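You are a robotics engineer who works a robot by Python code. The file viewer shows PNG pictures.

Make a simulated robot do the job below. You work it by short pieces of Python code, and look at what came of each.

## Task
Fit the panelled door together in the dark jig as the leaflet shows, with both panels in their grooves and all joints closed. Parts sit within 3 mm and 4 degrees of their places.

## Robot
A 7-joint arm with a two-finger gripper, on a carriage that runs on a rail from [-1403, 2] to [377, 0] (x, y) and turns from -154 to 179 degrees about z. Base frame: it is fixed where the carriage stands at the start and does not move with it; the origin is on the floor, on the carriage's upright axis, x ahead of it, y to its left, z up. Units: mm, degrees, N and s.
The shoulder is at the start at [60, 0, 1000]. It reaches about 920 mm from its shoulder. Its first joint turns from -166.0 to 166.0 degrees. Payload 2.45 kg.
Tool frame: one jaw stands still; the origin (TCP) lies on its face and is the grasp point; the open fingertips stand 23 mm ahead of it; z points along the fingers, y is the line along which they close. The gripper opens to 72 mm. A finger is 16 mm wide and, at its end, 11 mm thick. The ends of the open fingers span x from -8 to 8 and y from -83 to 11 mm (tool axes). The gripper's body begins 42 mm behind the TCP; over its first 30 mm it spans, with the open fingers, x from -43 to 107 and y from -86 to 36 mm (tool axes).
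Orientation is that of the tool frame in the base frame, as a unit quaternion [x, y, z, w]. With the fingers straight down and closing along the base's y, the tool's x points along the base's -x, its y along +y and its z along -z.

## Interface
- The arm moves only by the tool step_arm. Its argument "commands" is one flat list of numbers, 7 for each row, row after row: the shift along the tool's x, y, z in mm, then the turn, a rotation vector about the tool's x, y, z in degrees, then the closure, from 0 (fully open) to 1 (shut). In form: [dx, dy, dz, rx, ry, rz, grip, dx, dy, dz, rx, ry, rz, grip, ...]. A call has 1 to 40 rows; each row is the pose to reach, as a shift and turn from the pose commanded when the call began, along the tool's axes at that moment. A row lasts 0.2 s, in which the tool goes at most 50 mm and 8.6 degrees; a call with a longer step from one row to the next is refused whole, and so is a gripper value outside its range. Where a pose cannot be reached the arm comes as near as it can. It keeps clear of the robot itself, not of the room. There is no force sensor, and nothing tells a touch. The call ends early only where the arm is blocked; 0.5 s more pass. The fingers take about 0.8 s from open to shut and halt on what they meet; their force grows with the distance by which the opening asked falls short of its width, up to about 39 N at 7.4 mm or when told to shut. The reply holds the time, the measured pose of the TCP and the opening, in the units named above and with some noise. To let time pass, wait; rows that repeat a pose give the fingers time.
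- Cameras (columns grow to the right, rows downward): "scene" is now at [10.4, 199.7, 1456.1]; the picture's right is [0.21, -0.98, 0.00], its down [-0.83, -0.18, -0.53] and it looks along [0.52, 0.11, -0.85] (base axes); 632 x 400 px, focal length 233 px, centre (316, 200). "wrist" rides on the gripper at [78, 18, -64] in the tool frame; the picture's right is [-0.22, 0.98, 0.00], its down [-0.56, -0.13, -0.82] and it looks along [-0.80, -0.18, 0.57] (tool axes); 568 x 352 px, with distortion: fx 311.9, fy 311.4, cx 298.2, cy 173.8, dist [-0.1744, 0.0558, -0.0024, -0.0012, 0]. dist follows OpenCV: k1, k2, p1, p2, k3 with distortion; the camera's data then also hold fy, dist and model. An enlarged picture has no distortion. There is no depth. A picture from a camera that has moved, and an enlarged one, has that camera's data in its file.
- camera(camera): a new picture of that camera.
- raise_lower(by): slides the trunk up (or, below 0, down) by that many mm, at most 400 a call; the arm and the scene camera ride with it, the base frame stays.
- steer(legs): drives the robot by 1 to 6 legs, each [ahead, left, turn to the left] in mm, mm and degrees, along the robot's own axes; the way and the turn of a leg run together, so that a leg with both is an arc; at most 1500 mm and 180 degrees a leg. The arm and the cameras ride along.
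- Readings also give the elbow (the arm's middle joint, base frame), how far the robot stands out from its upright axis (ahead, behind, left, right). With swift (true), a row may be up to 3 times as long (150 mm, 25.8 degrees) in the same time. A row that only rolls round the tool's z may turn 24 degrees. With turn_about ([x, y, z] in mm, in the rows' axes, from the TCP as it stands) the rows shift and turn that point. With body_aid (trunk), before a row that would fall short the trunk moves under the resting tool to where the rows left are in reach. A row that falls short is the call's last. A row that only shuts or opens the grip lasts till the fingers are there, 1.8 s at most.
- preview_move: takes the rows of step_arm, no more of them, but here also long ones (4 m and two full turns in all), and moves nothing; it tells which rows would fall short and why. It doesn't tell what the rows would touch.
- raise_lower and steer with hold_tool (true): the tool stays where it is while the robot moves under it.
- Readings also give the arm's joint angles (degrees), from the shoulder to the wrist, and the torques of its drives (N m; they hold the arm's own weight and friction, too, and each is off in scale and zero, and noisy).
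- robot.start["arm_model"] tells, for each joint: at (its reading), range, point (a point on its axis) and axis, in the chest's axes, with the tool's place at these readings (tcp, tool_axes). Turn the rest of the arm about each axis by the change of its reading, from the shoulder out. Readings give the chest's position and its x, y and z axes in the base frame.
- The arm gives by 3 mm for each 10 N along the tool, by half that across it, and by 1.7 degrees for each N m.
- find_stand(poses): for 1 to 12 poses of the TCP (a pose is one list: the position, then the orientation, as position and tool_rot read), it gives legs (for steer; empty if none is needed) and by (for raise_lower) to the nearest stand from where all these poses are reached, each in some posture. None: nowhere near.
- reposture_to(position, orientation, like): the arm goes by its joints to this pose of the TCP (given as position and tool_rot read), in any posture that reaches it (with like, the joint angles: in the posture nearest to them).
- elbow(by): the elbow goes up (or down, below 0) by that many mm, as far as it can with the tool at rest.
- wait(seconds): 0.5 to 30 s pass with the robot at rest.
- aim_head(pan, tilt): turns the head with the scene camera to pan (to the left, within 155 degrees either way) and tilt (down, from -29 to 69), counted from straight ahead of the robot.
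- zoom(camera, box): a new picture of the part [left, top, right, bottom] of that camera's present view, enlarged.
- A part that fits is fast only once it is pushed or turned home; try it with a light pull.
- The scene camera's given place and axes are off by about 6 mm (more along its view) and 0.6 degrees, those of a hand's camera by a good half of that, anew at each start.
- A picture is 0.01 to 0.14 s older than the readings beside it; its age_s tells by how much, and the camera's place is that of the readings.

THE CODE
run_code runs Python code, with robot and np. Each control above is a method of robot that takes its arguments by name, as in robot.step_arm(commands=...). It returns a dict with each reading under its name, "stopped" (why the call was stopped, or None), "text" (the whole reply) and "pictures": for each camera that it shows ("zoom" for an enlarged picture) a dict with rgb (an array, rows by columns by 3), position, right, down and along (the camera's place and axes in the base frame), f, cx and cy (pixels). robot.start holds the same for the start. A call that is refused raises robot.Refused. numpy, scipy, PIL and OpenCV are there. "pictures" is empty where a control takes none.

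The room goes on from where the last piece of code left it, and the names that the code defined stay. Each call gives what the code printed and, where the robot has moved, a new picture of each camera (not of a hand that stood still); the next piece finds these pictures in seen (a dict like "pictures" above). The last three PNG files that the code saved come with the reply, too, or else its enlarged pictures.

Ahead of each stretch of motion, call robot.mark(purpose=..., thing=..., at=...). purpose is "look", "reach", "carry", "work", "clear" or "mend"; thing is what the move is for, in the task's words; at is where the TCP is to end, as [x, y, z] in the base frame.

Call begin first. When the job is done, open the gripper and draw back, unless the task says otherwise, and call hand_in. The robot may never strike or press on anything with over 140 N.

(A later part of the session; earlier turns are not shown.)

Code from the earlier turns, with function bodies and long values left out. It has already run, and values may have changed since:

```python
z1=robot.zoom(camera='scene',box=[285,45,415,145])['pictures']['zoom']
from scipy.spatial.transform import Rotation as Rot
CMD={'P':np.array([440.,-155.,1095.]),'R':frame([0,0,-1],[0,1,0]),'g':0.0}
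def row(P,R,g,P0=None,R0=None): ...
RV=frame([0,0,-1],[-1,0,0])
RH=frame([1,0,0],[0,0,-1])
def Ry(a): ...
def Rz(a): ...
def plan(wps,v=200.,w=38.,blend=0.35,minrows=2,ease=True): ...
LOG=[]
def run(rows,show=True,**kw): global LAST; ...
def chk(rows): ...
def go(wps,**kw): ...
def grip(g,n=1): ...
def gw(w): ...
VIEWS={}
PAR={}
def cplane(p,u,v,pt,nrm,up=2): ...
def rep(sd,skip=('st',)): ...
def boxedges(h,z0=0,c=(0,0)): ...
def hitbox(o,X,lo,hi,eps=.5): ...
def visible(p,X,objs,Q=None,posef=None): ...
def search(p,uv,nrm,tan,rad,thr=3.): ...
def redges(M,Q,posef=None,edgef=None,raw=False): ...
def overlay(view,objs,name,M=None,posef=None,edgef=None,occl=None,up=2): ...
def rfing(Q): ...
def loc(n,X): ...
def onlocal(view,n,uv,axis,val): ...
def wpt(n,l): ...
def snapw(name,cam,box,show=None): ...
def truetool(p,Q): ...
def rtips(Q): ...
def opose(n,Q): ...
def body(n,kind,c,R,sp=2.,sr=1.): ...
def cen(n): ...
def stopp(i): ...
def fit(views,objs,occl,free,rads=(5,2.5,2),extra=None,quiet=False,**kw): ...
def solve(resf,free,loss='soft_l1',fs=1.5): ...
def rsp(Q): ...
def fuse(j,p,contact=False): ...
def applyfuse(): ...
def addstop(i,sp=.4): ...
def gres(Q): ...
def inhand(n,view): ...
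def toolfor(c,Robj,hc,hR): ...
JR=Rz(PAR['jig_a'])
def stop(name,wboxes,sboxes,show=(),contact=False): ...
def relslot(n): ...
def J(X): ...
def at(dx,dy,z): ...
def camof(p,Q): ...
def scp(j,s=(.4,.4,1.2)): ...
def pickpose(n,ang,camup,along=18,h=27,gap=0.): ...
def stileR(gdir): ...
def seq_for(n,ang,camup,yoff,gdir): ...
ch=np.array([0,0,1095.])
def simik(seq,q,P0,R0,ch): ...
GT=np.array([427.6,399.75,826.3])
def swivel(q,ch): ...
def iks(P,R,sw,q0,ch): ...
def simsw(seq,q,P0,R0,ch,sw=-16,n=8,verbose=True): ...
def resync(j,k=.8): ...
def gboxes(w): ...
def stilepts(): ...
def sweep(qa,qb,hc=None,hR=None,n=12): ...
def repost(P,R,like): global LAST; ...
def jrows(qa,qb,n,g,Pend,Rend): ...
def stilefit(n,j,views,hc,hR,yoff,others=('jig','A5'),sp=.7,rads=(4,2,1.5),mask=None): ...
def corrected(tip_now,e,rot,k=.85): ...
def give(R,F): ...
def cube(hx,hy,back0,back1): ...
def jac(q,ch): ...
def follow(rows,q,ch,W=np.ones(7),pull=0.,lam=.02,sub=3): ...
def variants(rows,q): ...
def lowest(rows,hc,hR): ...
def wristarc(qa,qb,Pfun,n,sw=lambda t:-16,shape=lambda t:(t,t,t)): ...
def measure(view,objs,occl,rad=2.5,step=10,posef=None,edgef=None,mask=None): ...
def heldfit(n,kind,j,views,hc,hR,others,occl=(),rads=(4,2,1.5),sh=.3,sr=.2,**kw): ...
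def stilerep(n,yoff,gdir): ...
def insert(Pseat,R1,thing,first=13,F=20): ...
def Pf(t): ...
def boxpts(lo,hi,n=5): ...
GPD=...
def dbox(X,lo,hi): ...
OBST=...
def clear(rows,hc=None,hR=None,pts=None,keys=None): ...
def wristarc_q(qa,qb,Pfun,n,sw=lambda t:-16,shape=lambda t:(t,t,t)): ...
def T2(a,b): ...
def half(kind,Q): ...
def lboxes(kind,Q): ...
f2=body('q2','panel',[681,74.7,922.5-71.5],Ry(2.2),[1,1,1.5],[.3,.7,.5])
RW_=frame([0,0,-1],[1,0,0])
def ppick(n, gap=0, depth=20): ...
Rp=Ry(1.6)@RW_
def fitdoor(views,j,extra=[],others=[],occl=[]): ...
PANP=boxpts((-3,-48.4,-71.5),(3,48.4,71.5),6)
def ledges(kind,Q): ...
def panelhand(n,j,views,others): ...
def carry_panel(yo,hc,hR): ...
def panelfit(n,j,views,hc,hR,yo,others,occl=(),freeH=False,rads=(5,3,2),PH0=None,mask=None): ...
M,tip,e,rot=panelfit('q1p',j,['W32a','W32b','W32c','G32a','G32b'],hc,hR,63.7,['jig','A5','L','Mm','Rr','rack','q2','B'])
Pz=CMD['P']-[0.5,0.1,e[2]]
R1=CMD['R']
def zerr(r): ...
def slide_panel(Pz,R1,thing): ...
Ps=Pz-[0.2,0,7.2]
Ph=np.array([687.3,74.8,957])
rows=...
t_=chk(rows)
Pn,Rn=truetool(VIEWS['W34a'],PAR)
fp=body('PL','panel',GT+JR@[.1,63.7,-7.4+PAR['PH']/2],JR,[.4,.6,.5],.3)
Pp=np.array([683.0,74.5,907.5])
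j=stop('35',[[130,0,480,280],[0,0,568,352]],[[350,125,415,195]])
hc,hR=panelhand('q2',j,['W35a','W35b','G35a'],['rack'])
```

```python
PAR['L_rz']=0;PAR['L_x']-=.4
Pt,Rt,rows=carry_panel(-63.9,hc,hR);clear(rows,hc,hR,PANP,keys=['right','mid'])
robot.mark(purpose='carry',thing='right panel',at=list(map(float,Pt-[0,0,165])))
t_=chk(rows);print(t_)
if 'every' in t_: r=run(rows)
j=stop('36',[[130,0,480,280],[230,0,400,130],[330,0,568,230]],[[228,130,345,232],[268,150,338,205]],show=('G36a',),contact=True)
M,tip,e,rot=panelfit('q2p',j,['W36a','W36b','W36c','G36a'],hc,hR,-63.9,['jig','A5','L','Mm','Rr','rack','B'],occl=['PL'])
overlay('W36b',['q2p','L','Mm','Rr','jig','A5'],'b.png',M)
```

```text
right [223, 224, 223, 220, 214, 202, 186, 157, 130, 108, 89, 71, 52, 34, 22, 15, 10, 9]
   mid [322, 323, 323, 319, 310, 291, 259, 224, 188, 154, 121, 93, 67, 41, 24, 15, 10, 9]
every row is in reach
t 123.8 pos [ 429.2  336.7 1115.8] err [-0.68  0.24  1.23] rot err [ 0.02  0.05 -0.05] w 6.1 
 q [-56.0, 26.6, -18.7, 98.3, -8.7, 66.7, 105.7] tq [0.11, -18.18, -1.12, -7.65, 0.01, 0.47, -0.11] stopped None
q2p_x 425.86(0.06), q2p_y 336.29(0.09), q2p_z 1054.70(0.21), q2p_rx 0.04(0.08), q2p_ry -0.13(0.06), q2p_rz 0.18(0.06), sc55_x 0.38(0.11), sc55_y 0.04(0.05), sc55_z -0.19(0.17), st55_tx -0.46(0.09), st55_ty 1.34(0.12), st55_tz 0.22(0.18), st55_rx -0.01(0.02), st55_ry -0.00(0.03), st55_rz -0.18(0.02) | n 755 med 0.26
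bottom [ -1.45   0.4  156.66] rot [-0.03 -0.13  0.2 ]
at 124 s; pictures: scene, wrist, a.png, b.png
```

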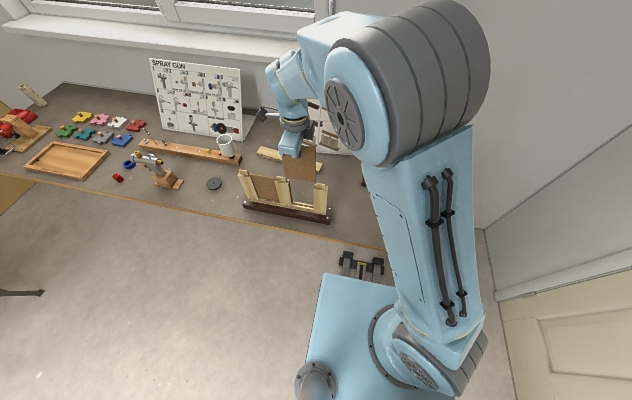

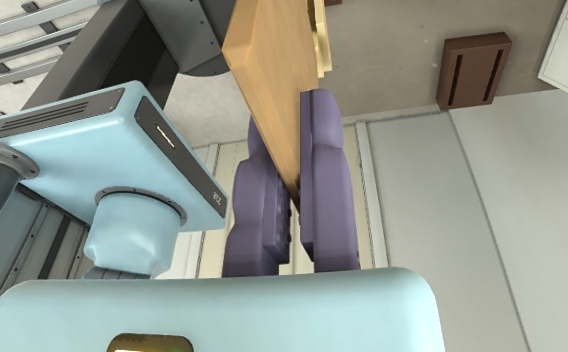

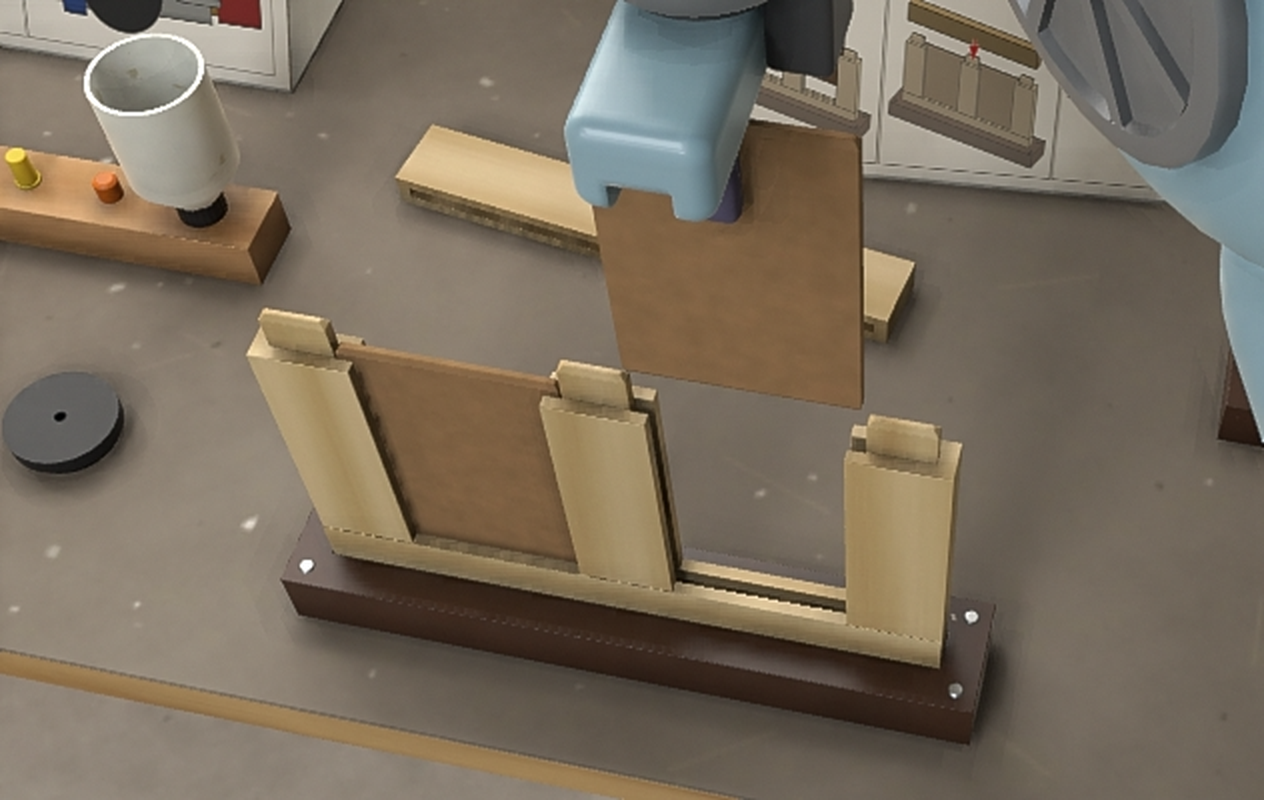

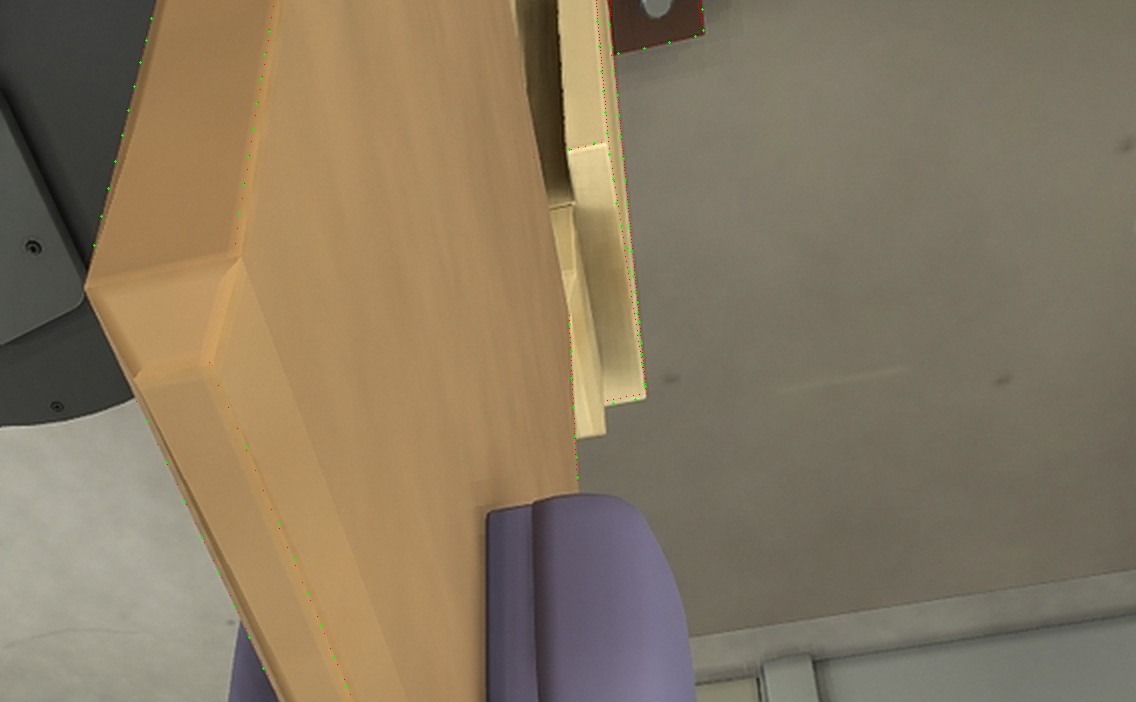

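```python
P1,R1=corrected(tip,np.array([-.6,.35,0]),rot,.6);Pz=P1-[0,0,e[2]]
r=go([(Pz+[0,0,152],R1,1,20),(Pz+[0,0,135],R1,1,30)],blend=.15)
j=stop('37',[[130,0,480,280],[230,0,400,130],[330,0,568,230]],[[228,130,345,232]],contact=True)
M,tip,e,rot=panelfit('q2p',j,['W37a','W37b','W37c','G37a'],hc,hR,-63.9,['jig','A5','L','Mm','Rr','rack','B'],occl=['PL'])
if abs(e[0]-.1)<1.1 and abs(e[1])<1:
    Pz=CMD['P']-[(e[0]-.1)*.5,e[1]*.5,e[2]];R1=CMD['R']
    r=slide_panel(Pz,R1,'right panel');print(Pz)
    j=stop('38',[[130,0,480,280]],[[232,160,345,235]],show=('G38a','W38a'),contact=True)
```

```text
t 125.2 pos [ 429.9  336.7 1093. ] err [-0.76  0.64  0.1 ] rot err [-0.   -0.02  0.07] w 6.1 
 q [-55.6, 28.2, -18.3, 99.9, -6.8, 63.0, 106.1] tq [-0.23, -17.95, -0.98, -6.77, 0.08, 0.35, -0.12] stopped None
q2p_x 427.61(0.06), q2p_y 336.15(0.10), q2p_z 1032.71(0.23), q2p_rx -0.02(0.10), q2p_ry -0.12(0.07), q2p_rz 0.13(0.06), sc56_x 0.41(0.12), sc56_y -0.01(0.06), sc56_z -0.18(0.19), st56_tx 0.11(0.08), st56_ty 1.51(0.13), st56_tz 0.82(0.19), st56_rx -0.09(0.03), st56_ry 0.03(0.02), st56_rz -0.18(0.02) | n 756 med 0.27
bottom [  0.26   0.17 134.67] rot [-0.1  -0.09  0.13]
t 126.5 pos [ 427.9  337.  1080.3] err [-2.68  1.03  0.06] rot err [-0.   -0.02  0.07] w 6.1 
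 q [-55.5, 29.1, -18.1, 101.0, -5.6, 60.6, 106.6] tq [0.09, -18.09, -1.23, -6.69, 0.13, 0.33, -0.05] stopped None
t 129.6 pos [429.7 335.1 955. ] err [-0.88 -0.87  0.76] rot err [-0.   -0.02  0.07] w 6.1 
 q [-52.8, 40.5, -14.6, 106.6, 5.5, 40.8, 107.8] tq [0.14, -20.5, -1.01, -5.18, 0.07, 0.34, -0.1] stopped None
t 130.6 pos [431.2 335.3 950.9] err [ 0.62 -0.67  3.66] rot err [ 0.16 -0.03 -0.01] w 6.1 
 q [-52.3, 41.0, -14.2, 106.7, 6.1, 40.0, 107.6] tq [0.13, -16.18, -0.82, -3.95, 0.12, 0.19, -0.06] stopped None
[430.58 335.97 958.24]
at 131 s; pictures: scene, wrist, b.png, a.png
```

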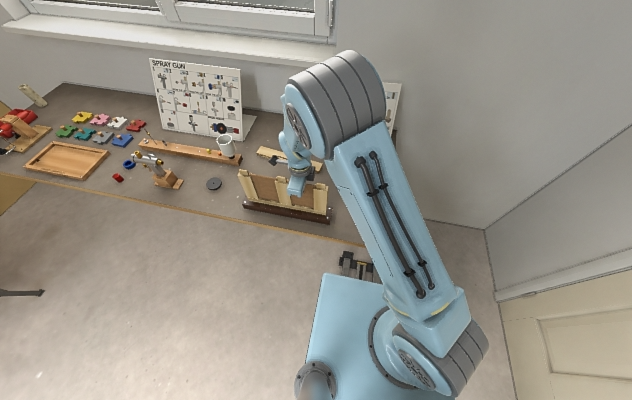

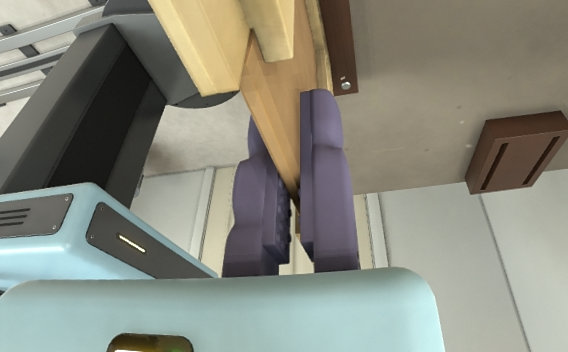

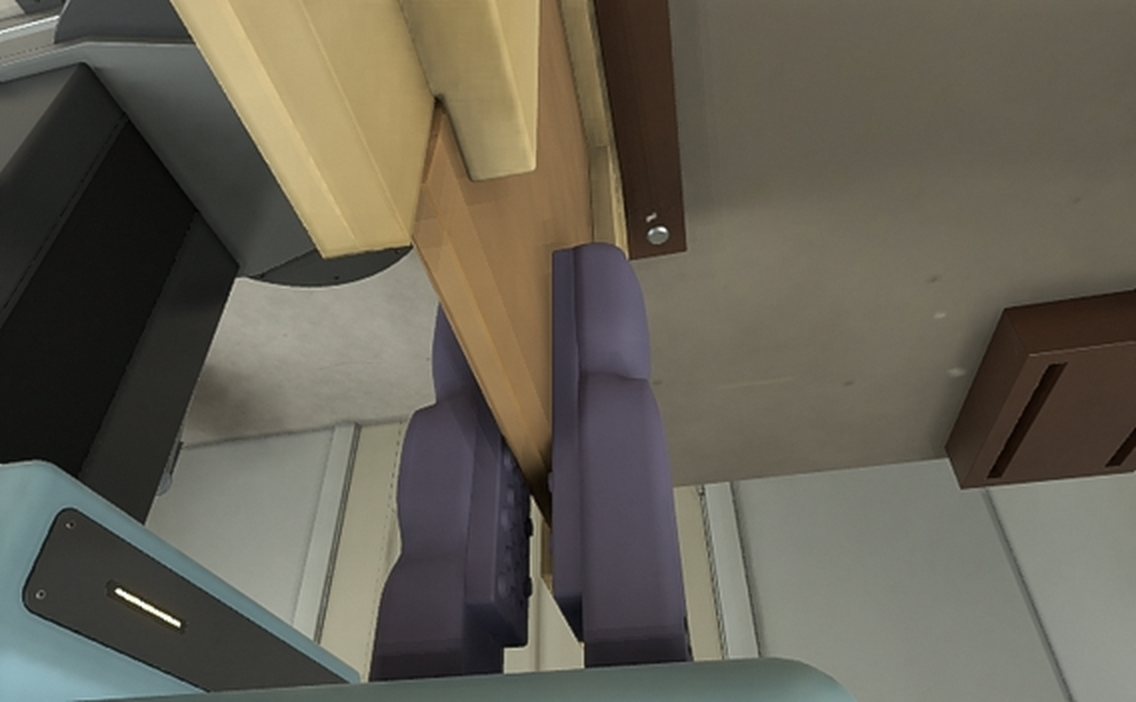

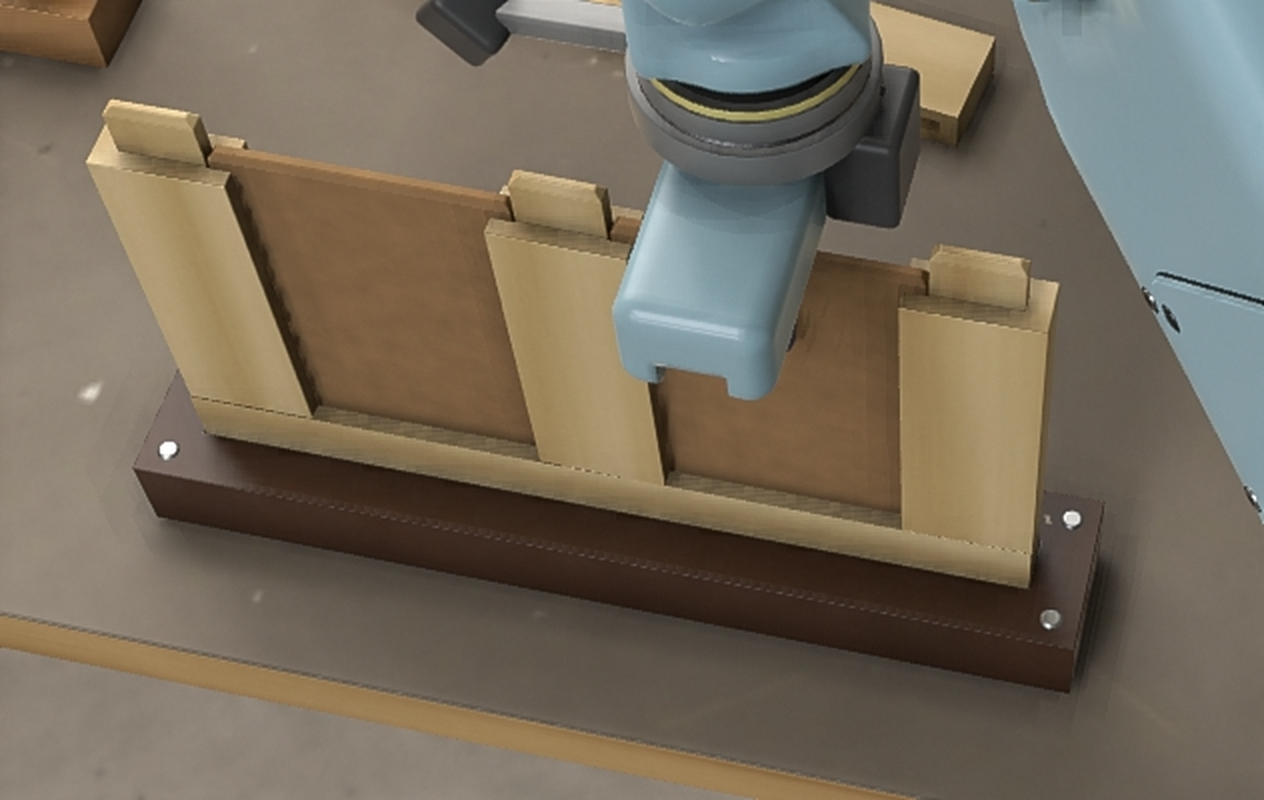

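```python
PzR=Pz.copy();RzR=R1
q=np.array(r['joint angles']);Ps=PzR-[0.1,0,7.2];Pu=Ps+[6,0,68]
qu,_=iks(Pu,RzR,swivel(q,ch),q,ch)
OBST['door']=[((418,250,770),(437,550,975.3))]
OBST['cup']=[((570,660,770),(660,1100,905))];OBST['leaf']=[((728,60,770),(860,470,1010)),((735,640,770),(860,1130,1010))]
RAILP=boxpts((-22.4,-150,-9.4),(22.4,150,9.4),8)
def seqplan(P0,R0,g0,legs):
    sav=dict(CMD);CMD.update(P=np.array(P0,float),R=R0,g=g0);out=[]
    for l in legs:
        rows=plan(l,blend=.25);out.append(rows);CMD.update(P=rows[-1][0],R=rows[-1][1],g=rows[-1][2])
    CMD.update(sav);return out
RB=Rz(PAR['B_a'])@RW_;PB=wpt('B',[23.8,0,25.8]);print(PB)
for dx in (120,140):
    ch2=np.array([dx,0,1095.]);yc=590
    Pset=np.array([331.5,yc,796.3])
    L=seqplan(Pu+[dx,0,0],RzR,0,[[(PB+[-20,-25,110],RB,0),(PB+[0,0,35],RB,0),(PB,RB,0)],
      [(PB+[-8,0,60],RB,1),([610,460,990],Rz(10)@RB,1),([520,490,1025],Rz(90)@RB,1),([400,560,1025],Rz(170)@RB,1),([325,yc,990],RV,1),(Pset,RV,1)],
      [(Pset+[-6,0,28],Ry(-8)@RV,0),(Pset+[-31,0,3],Ry(-48)@RV,0),([296,yc,767],RH,0),([324,yc,770],RH,0)],
      [([320,yc,800],RH,1),([320,560,930],Ry(40)@RH,1),([350,470,1040],Ry(80)@RH,1),([418.5,400,1045],RV,1),([418.5,400,1010],RV,1)]])
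    chs=ch;ch=ch2;acc=[];print(dx)
    for l in L: acc+=l;print('  ',follow(acc,qu,ch2))
    ch=chs
hcB=np.array([0,-22.3,16.4]);hRB=RW_.T
clear(L[1],hcB,hRB,RAILP,keys=['door','cup','leaf'])
```

```text
[696.9  459.62 796.08]
120
   end [-47.  80. -16.  47.   1.  65. 114.] sw 16 err 0.0 margin 38(j2) maxstep 8
   end [-64.  69.  21.  77. -44.  46.  -5.] sw -20 err 0.0 margin 38(j2) maxstep 8
   end [-111.   98.  -36.   59.  -75.   84.   29.] sw 41 err 0.0 margin 20(j2) maxstep 8
   end [-48.  31.  15. 112. -24.  44. -31.] sw -8 err 0.0 margin 20(j2) maxstep 9
140
   end [-49.  77. -15.  54.   3.  60. 116.] sw 15 err 0.0 margin 41(j2) maxstep 8
   end [-65.  69.  21.  79. -44.  45.  -2.] sw -20 err 0.0 margin 41(j2) maxstep 8
   end [-112.   98.  -35.   58.  -75.   87.   28.] sw 40 err 0.0 margin 20(j2) maxstep 8
   end [-50.  30.  15. 114. -23.  43. -29.] sw -7 err 0.0 margin 20(j2) maxstep 9
   door [170, 166, 156, 140, 121, 107, 100, 96, 76, 53, 30, 11, 9, 12, 15, 18, 21, 23, 23, 23, 23, 23, 23, 23, 23, 23, 23, 20, 12, 26, 42, 21, 19, 19, 19, 19, 19]
   cup [47, 46, 45, 46, 47, 58, 72, 79, 87, 102, 122, 144, 163, 179, 186, 187, 188, 186, 180, 159, 139, 122, 108, 99, 98, 98, 104, 118, 142, 173, 193, 182, 168, 162, 161, 160, 160]
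   leaf [0, 0, 0, 21, 45, 65, 81, 92, 90, 80, 72, 64, 59, 55, 53, 54, 57, 64, 72, 82, 100, 125, 144, 150, 164, 185, 210, 241, 280, 302, 317, 323, 322, 321, 319, 319, 318]
at 131 s; pictures: none, as the robot has not moved
```

```python
pz=dict(z1);pz.update(cam='scene',stop=0)
zt=PAR['zt']
bl=cplane(pz,85,361,[0,0,zt],[0,0,1],up=1);bm=cplane(pz,400,385,[0,0,zt],[0,0,1],up=1);print(bl,bm,[cplane('S2',*uv,[0,0,zt],[0,0,1]) for uv in [(630,193),(1260,243)]],[cplane('W2b',*uv,[0,0,zt],[0,0,1]) for uv in [(0,153),(268,392)]])
ed=(bm-bl)/np.linalg.norm(bm-bl);tl=cplane(pz,90,23,bl,ed,up=1);print('top left',tl)
nl=np.cross(ed,tl-bl);nl/=np.linalg.norm(nl);nl*=-np.sign(nl[0]);print(nl,cplane(pz,558,50,bl,nl,up=1))
X=PB+GPD@RB.T;dd=(X-bl)@nl;print('min distance to the leaflet plane',dd.min(),X[dd.argmin()])
print('front edge',[cplane(v,*uv,[0,0,zt],[0,0,1]) for v,uv in [('W8a',(966,0)),('W8a',(853,655)),('W11a',(799,0)),('W11a',(756,655)),('W12a',(0,652)),('W12a',(1136,569)),('W22a',(768,0)),('W22a',(839,680)),('W5b',(897,0)),('W5b',(903,690))]])
```

```text
[734.28 457.86 770.28] [768.8  126.63 770.28] [array([737.  , 458.19, 770.28]), array([759.09, 236.18, 770.28])] [array([751.5 , 317.56, 770.28]), array([742.69, 421.46, 770.28])]
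top left [ 897.05  474.82 1029.16]
[-0.84 -0.09  0.53] [ 940.75   51.08 1028.44]
min distance to the leaflet plane 19.612133957336813 [711.95 465.42 773.08]
front edge [array([348.86, 402.37, 770.28]), array([349.24, 821.46, 770.28]), array([348.3 , 434.4 , 770.28]), array([ 350.66, 1047.98,  770.28]), array([348.92, 411.21, 770.28]), array([347.71,  70.53, 770.28]), array([347.05, 148.1 , 770.28]), array([348.53, 426.87, 770.28]), array([346.79, 379.51, 770.28]), array([347.79, 683.49, 770.28])]
at 131 s; pictures: none, as the robot has not moved
```

```python
robot.mark(purpose='clear',thing='right panel',at=list(map(float,Pu)))
r=run([(Ps,RzR,1),(Ps,RzR,gw(18)),(Ps+[2.5,0,1],RzR,gw(18)),(Ps+[4,0,10],RzR,gw(18)),(Ps+[5,0,34],RzR,gw(18)),(Ps+[6,0,58],RzR,gw(24)),(Pu,RzR,gw(34))])
robot.mark(purpose='reach',thing='top rail',at=list(map(float,PB)))
r=robot.steer(legs=[[130,0,0]]);LAST=r;print(r['text'])
CMD['P']=np.array(r['position']);LOG.append(dict(cmd=dict(CMD),r={k:v for k,v in r.items() if k!='pictures'}))
j=stop('39',[[130,0,480,280],[0,0,568,352]],[[220,170,350,265]],show=('W39b','G39a'),contact=True)
```

```text
t 132.7 pos [ 435.   335.6 1019.4] err [-1.48 -0.37  0.36] rot err [-0.24 -0.11  0.07] w 34.6 
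 q [-54.4, 34.6, -17.4, 103.6, 0.0, 51.4, 106.6] tq [-0.72, -19.39, -1.45, -6.22, -0.04, 0.48, -0.13] stopped None
t: 134.1
position: [564.6, 337.3, 1019.1]
tool_rot: [0.707, 0.707, -0.003, 0.003]
width: 34.6
joint angles: [-54.4, 34.7, -17.4, 103.6, 0.0, 51.4, 106.6]
joint torques: [-0.14, -19.39, -1.63, -5.9, 0.0, 0.26, -0.02]
elbow: [347.0, 205.2, 1410.6]
trunk travel left (down, up): [-579.0, 11.0]
robot x, y, heading: [129.9, 2.7, 0.1]
stands out: [495.0, 1741.0, 444.0, 219.0]
chest position: [128.5, -1.0, 1095.9]
chest axes: [[1.0, -0.0001, -0.0001], [0.0001, 1.0, 0.0], [0.0001, 0.0, 1.0]]
head pan, tilt: [12.1, 58.0]
at 134 s; pictures: scene, wrist, a.png, b.png
```

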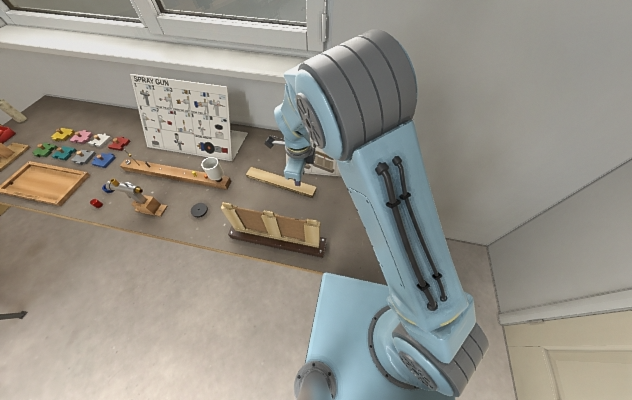

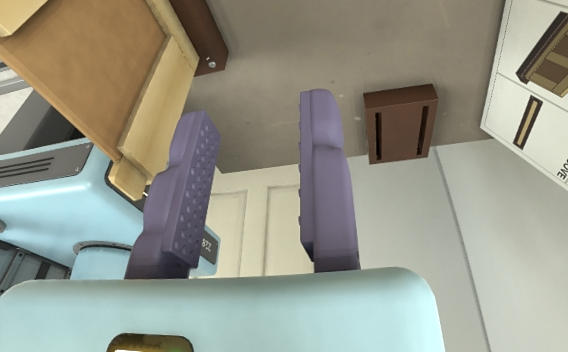

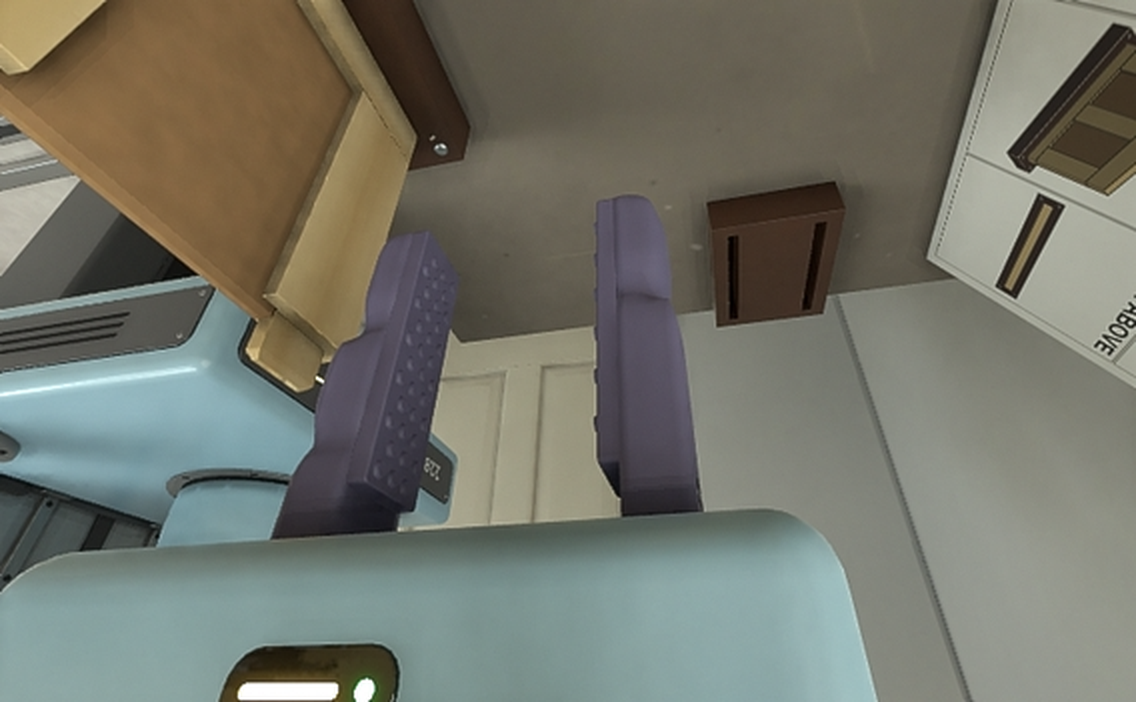

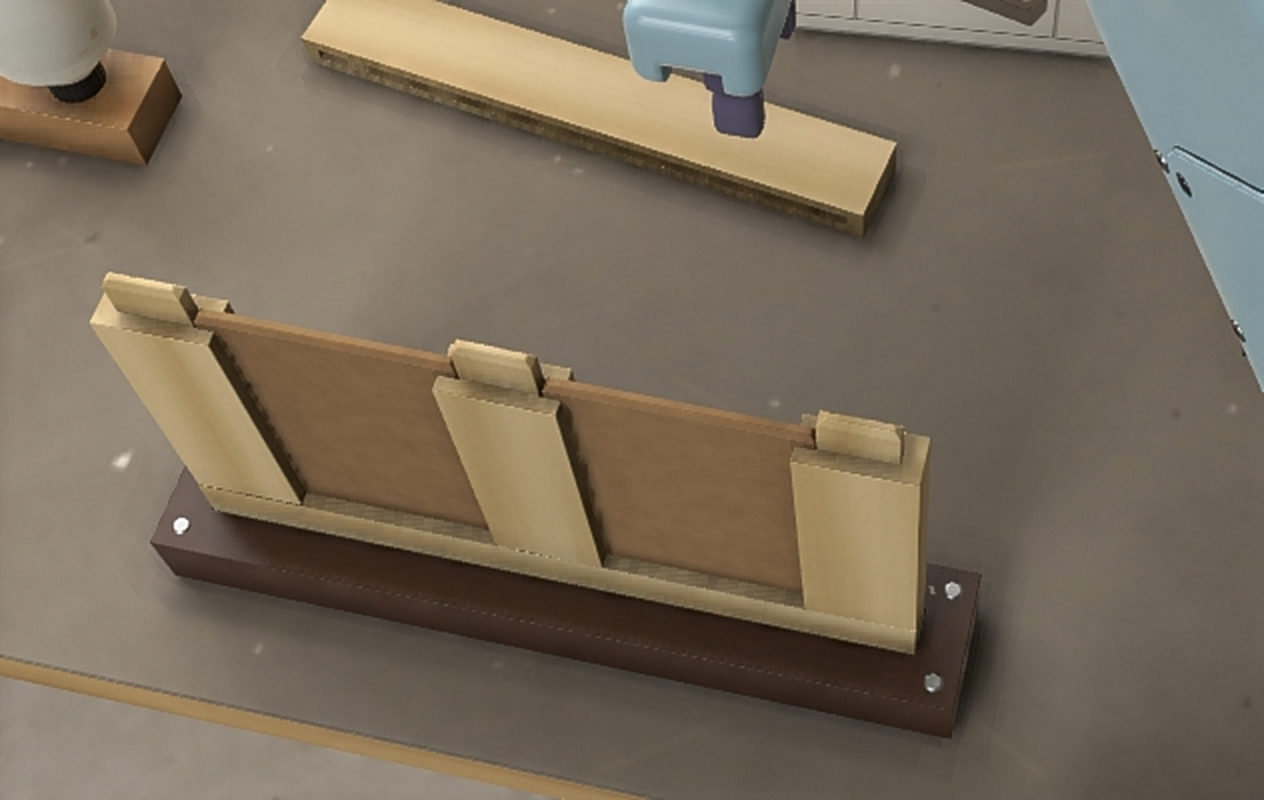

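```python
ch=np.array([130,0,1096.])
M=fit(['W39a','W39b','G39a'],['jig','A5','Rr','rack','L','Mm','B'],['jig','A5','Rr','rack','L','Mm','B','PL'],stopp(j)+scp(j,(1.5,1.5,1.5)),rads=(5,3,2))
Pn,Rn=truetool(VIEWS['W39a'],PAR);print(Pn,Pu+[130,0,0],np.degrees(Rot.from_matrix(Rn@RzR.T).as_rotvec()))
CMD['P']=(Pn+Pu+[130,0,0])/2
Ph=wpt('B',[25,0,62])
r=go([(Ph+[-14,-10,45],RB,gw(58)),(Ph,RB,gw(58),90)],blend=.3)
j=stop('40',[[130,0,480,280],[0,0,568,352]],[[235,150,335,215]],show=('W40a','G40a'))
M=fit(['W40a','W40b'],['B','rack','jig'],['B','rack','jig','A5','Rr','Mm'],stopp(j),rads=(6,3,2))
Pn,Rn=truetool(VIEWS['W40a'],PAR);print('true-cmd',Pn-CMD['P'],np.degrees(Rot.from_matrix(Rn@CMD['R'].T).as_rotvec()),'in B',loc('B',Pn))
overlay('W40a',['B','rack','jig'],'c.png',M)
```

```text
st61_tx 0.84(0.29), st61_ty 0.47(0.16), st61_tz -0.20(0.14), st61_rx -0.15(0.04), st61_ry 0.29(0.05), st61_rz -0.27(0.03), sc61_x 0.33(0.08), sc61_y 0.00(0.06), sc61_z -0.36(0.17) | n 653 med 0.32
[ 564.61  336.82 1018.77] [ 566.48  335.97 1019.04] [-0.45  0.14 -0.18]
t 137.0 pos [696.8 457.8 832.3] err [-1.29 -1.63  0.02] rot err [-0.58 -0.2   0.05] w 57.5 
 q [-49.1, 74.6, -17.6, 52.3, 2.3, 65.2, 113.4] tq [-0.58, -27.34, -2.24, -6.67, -0.06, 0.43, -0.04] stopped None
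st62_tx -1.32(0.07), st62_ty 0.12(0.33), st62_tz 0.59(0.14), st62_rx -0.10(0.05), st62_ry -0.12(0.04), st62_rz -0.05(0.06) | n 120 med 0.14
true-cmd [-1.95 -0.83  0.65] [-0.54 -0.27  0.03] in B [23.2  -1.12 62.65]
at 137 s; pictures: scene, wrist, a.png, b.png, c.png
```

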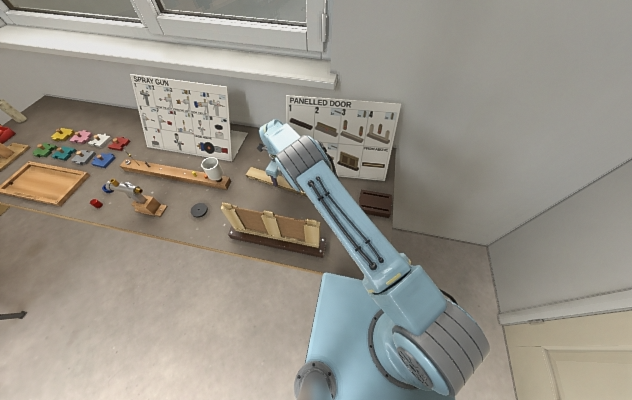

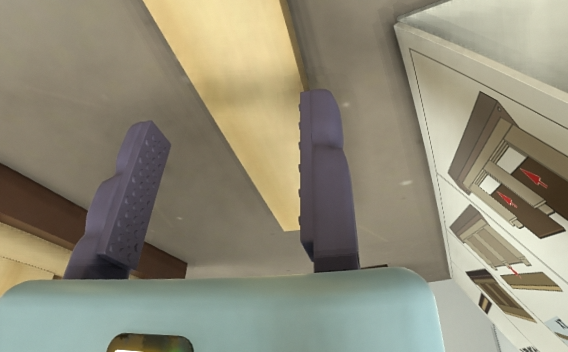

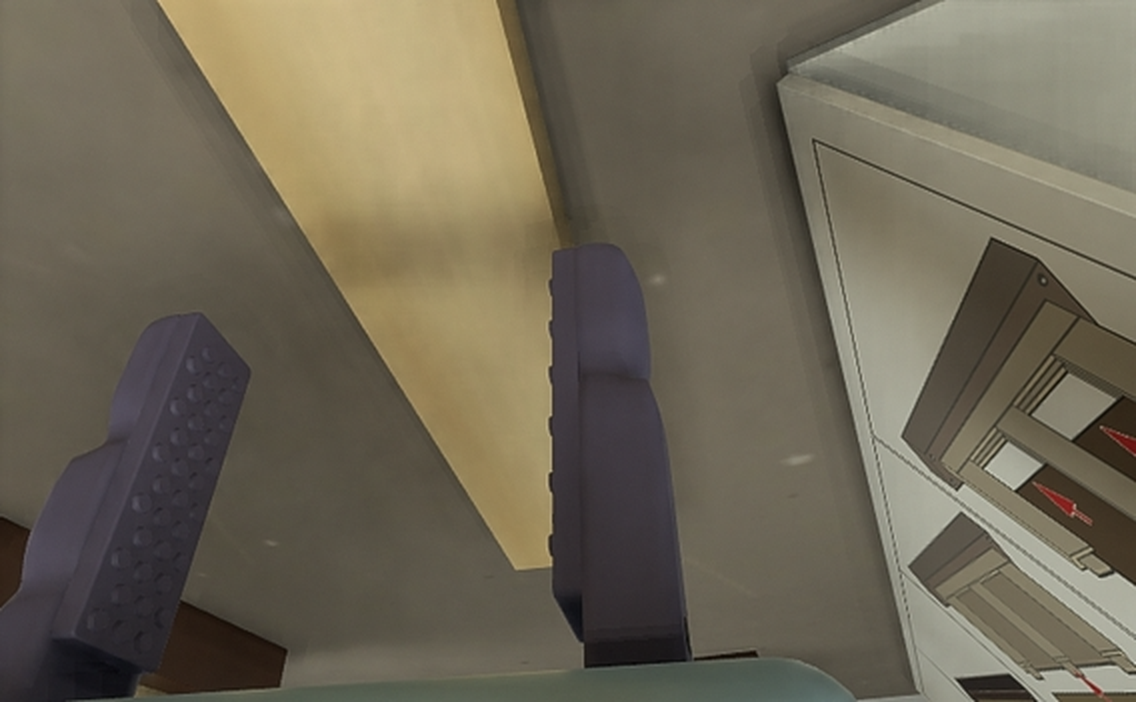

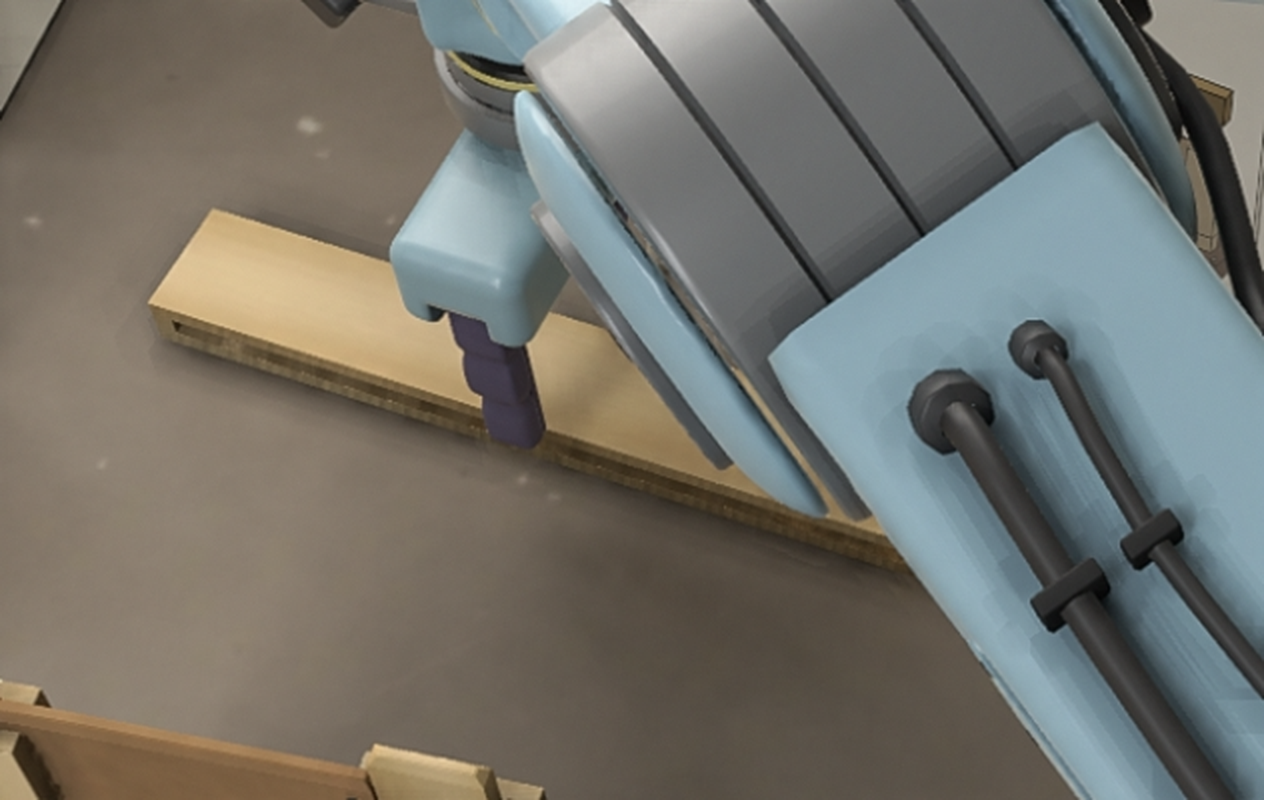

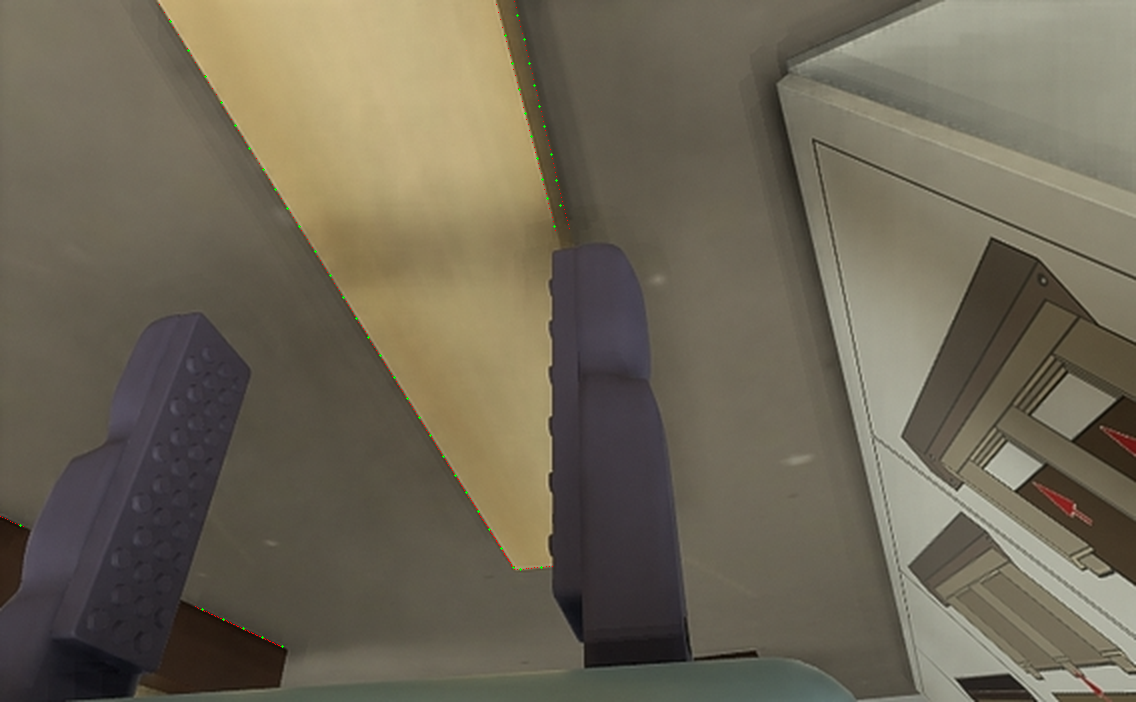

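```python
resync(j,.85)
PB=wpt('B',[24.2,0,25.8])
r=go([(PB+[0,0,22],RB,gw(56),50),(PB,RB,gw(55),60)],blend=.2)
r=grip(1.0)
j=stop('41',[[130,0,480,280],[0,0,568,352]],[[235,150,335,215]],show=('W41a',))
o,R=opose('B',PAR);fr=body('Bh','rail',o+R@[1.8,0,9.38],R,[1,.4,.2],[.15,.4,.5])
M=fit(['W41a','W41b','G41a'],['Bh','jig'],['Bh','jig','A5','Rr','Mm'],stopp(j)+fr+scp(j),rads=(5,3,2))
hc,hR=inhand('Bh','W41a');print(hc,np.degrees(Rot.from_matrix(hR@RW_).as_rotvec()))
```

```text
t 138.6 pos [698.2 459.4 796.1] err [ 0.9  -0.15  0.02] rot err [0.25 0.06 0.05] w 55.5 
 q [-48.3, 78.6, -16.7, 49.8, 3.8, 62.9, 113.9] tq [-0.39, -28.31, -1.8, -6.22, 0.06, 0.46, -0.08] stopped None
t 139.6 pos [697.9 459.6 796.3] err [0.6  0.05 0.22] rot err [ 0.41  0.05 -0.11] w 44.3 
 q [-48.3, 78.6, -16.7, 49.9, 3.9, 62.8, 113.9] tq [-0.08, -27.49, -1.89, -7.42, -0.08, 0.56, -0.02] stopped None
st64_tx -0.31(0.31), st64_ty 0.04(0.40), st64_tz 0.20(0.19), st64_rx -0.02(0.08), st64_ry 0.02(0.06), st64_rz -0.01(0.09), Bh_x 675.35(0.32), Bh_y 463.12(0.33), Bh_z 779.65(0.16), Bh_rx 0.04(0.08), Bh_ry 0.13(0.12), Bh_rz 0.03(0.06), sc64_x 0.23(0.34), sc64_y -0.23(0.32), sc64_z 0.14(0.58) | n 190 med 0.07
[  0.38 -21.93  16.88] [ 0.   -0.27 -0.04]
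at 140 s; pictures: scene, wrist, a.png
```

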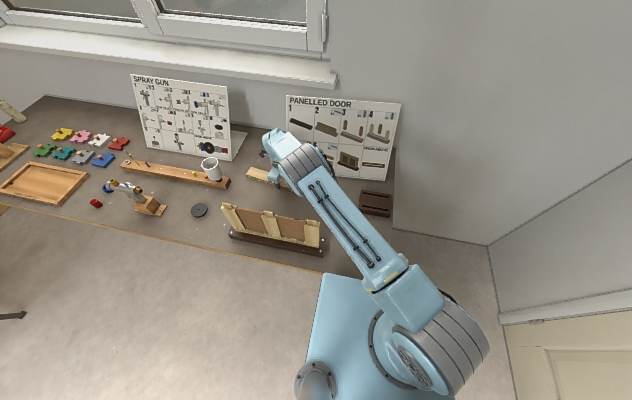

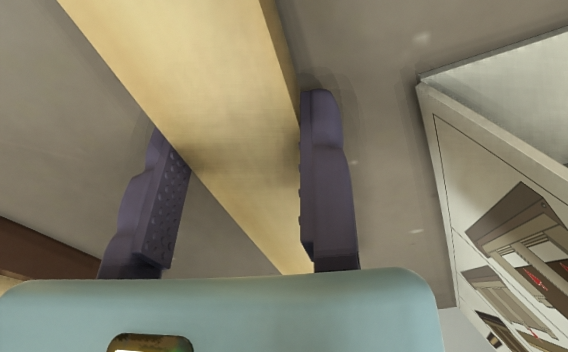

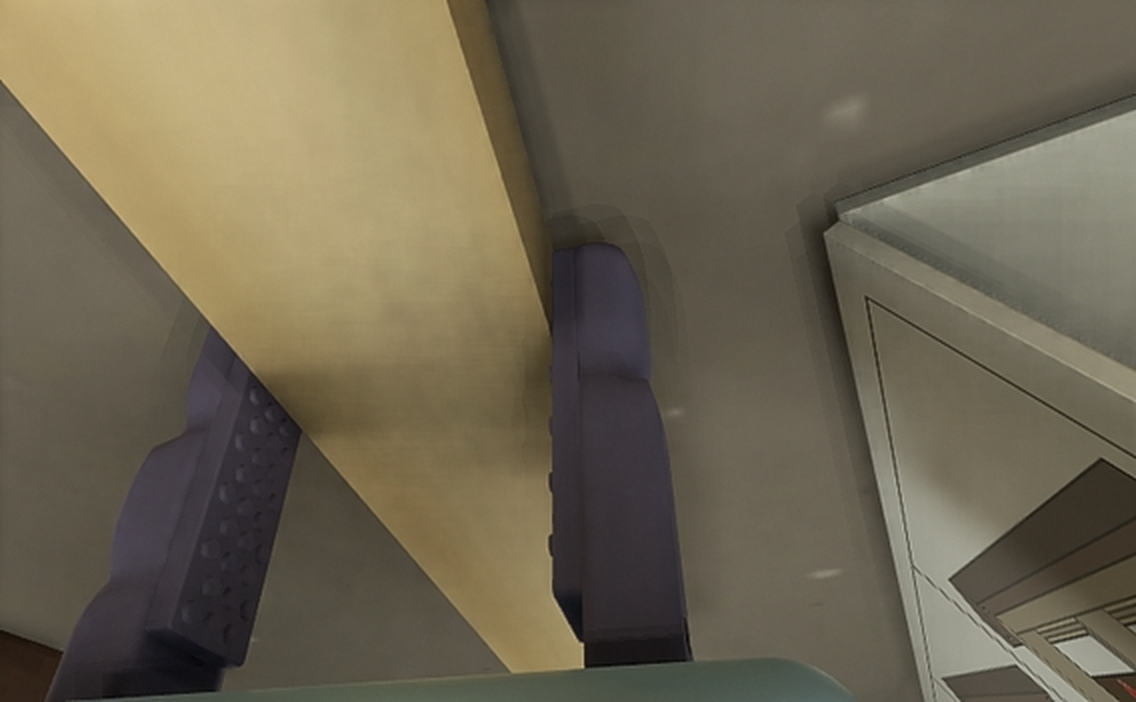

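```python
yc=592
Pset,Rset=toolfor([355.3,yc,PAR['zt']+9.38],Rz(180),hc,hR);print(Pset)
P0=CMD['P'].copy()
rows=plan([(P0+[-8,0,60],RB,1,140),([625,462,985],Rz(6)@RB,1),([585,475,1038],Rz(35)@RB,1),([500,505,1040],Rz(105)@RB,1),([385,570,1035],Rz(178)@RB,1),([328,yc,990],Rset,1),(Pset+[-1,0,40],Rset,1),(Pset+[0,0,8],Rset,1,70)],blend=.25,w=40)
OBST['leaf']=[((735+k*16,60,770+k*26),(960,470,796+k*26)) for k in range(10)]+[((735,640,770),(860,1130,1010))]
clear(rows,hc,hR,RAILP,keys=['door','cup','leaf']);print(len(rows),follow(rows,np.array(r['joint angles']),ch));t_=chk(rows);print(t_,max(np.degrees(Rot.from_matrix(a[1].T@b[1]).magnitude()) for a,b in zip(rows,rows[1:])))
```

```text
[333.37 592.48 796.54]
   door [171, 169, 163, 152, 136, 120, 113, 111, 100, 77, 57, 42, 36, 36, 36, 37, 37, 37, 37, 37, 37, 36, 36, 35, 35, 34, 34, 31, 22, 27, 41, 21, 21, 21, 21, 21, 21, 21]
   cup [47, 46, 45, 45, 45, 47, 64, 79, 92, 109, 130, 149, 167, 182, 191, 191, 191, 190, 185, 164, 145, 129, 116, 110, 110, 111, 122, 139, 159, 181, 191, 176, 163, 159, 158, 157, 157, 157]
   leaf [23, 25, 39, 48, 64, 84, 106, 127, 150, 175, 180, 175, 170, 167, 165, 166, 169, 169, 152, 140, 135, 141, 144, 154, 174, 199, 227, 258, 286, 303, 316, 320, 319, 318, 317, 317, 316, 316]
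38 end [-65.  68.  20.  77. -42.  47.  -6.] sw -19 err 0.0 margin 40(j2) maxstep 6
would fall short: row 30, 31, 32, 33, 34, 35, 36, 37, 38 (row 30: the arm would meet the robot's body; short by 10.0 mm and 112.0 degrees; another posture of the arm reaches the last pose; with body_aid the robot looks for a place from which the rows are in reach) 7.954897325559045
at 140 s; pictures: scene, wrist
```

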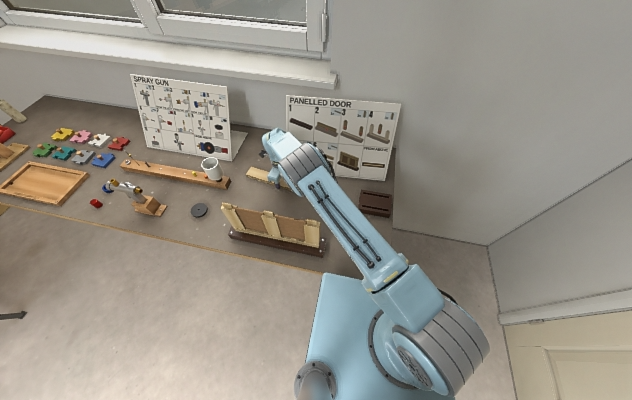

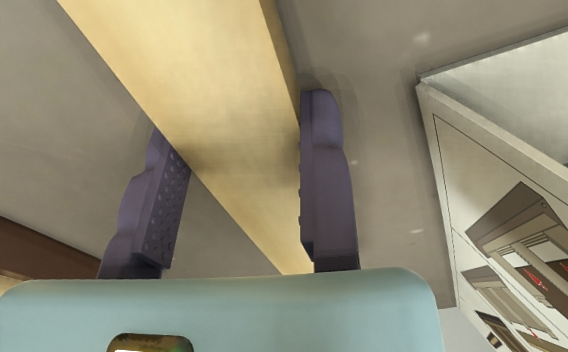

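```python
def flat(rows):
    c=[];pv=np.zeros(3)
    for P,R,g in rows:
        x=row(P,R,min(1,max(0,g)));v=np.array(x[3:6]);n=np.linalg.norm(v)
        if n>90:
            v2=v*(n-360)/n
            if np.linalg.norm(v2-pv)<np.linalg.norm(v-pv): v=v2
        x[3:6]=v;pv=v;c+=x
    return [float(x) for x in c]
def chk(rows):
    idx=np.unique(np.linspace(0,len(rows)-1,min(40,len(rows))).round().astype(int))
    return robot.preview_move(commands=flat([(rows[i][0],rows[i][1],0) for i in idx]))['text']
def run(rows,show=True,**kw):
    global LAST
    for i in range(0,len(rows),40):
        ch_=rows[i:i+40]
        r=robot.step_arm(commands=flat(ch_),**kw);LAST=r
        CMD.update(P=np.array(ch_[-1][0],float),R=ch_[-1][1],g=ch_[-1][2])
        Pm=np.array(r['position']);Rm=Rot.from_quat(r['tool_rot']).as_matrix()
        LOG.append(dict(cmd=dict(CMD),r={k:v for k,v in r.items() if k!='pictures'}))
        if show: print('t',r['t'],'pos',Pm,'err',Pm-CMD['P'],'rot err',np.degrees(Rot.from_matrix(Rm@CMD['R'].T).as_rotvec()),'w',r['width'],'\n q',r['joint angles'],'tq',r['joint torques'],'stopped',r['stopped'])
        if r['stopped'] or 'out of reach' in r['text']: print(r['text']);break
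    return r
print(chk(rows));print(np.array(flat(rows)).reshape(-1,7)[25:33])
```

```text
every row is in reach
[[  48.54 -289.36 -240.38   -0.     -0.   -156.72    1.  ]
 [  53.66 -302.81 -239.83   -0.     -0.   -164.67    1.  ]
 [  58.91 -317.66 -237.48    0.02   -0.   -172.44    1.  ]
 [  64.81 -338.84 -226.94    0.11   -0.01 -179.36    1.  ]
 [  70.7  -363.45 -206.02    0.27   -0.02 -184.79    1.  ]
 [  74.51 -379.56 -174.86    0.4    -0.02 -187.75    1.  ]
 [  75.83 -383.45 -137.6     0.44   -0.03 -188.61    1.  ]
 [  76.12 -382.35  -97.84    0.44   -0.03 -188.61    1.  ]]
at 140 s; pictures: scene, wrist
```

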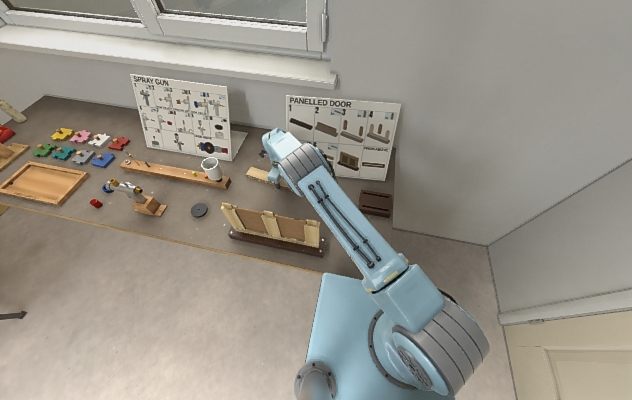

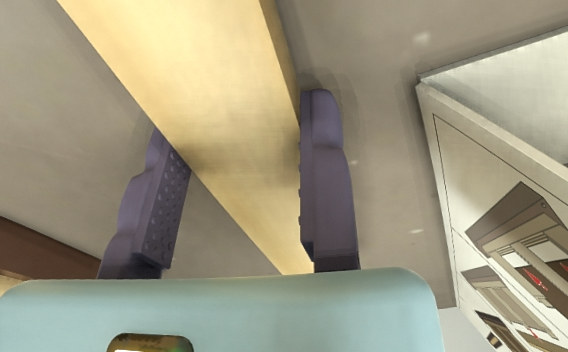

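```python
robot.mark(purpose='carry',thing='top rail',at=list(map(float,Pset)))
r=run(rows)
j=stop('42',[[130,0,480,280],[280,0,568,260]],[[140,185,280,275]],show=('W42a','G42a'),contact=True)
```

```text
t 147.6 pos [334.2 593.3 804.8] err [0.83 0.82 0.26] rot err [ 0.27  0.32 -0.21] w 44.3 
 q [-65.2, 68.0, 19.5, 77.2, -40.7, 46.3, -6.2] tq [0.4, -26.9, 3.11, -5.44, -0.08, 0.23, -0.04] stopped None
at 148 s; pictures: scene, wrist, a.png, b.png
```

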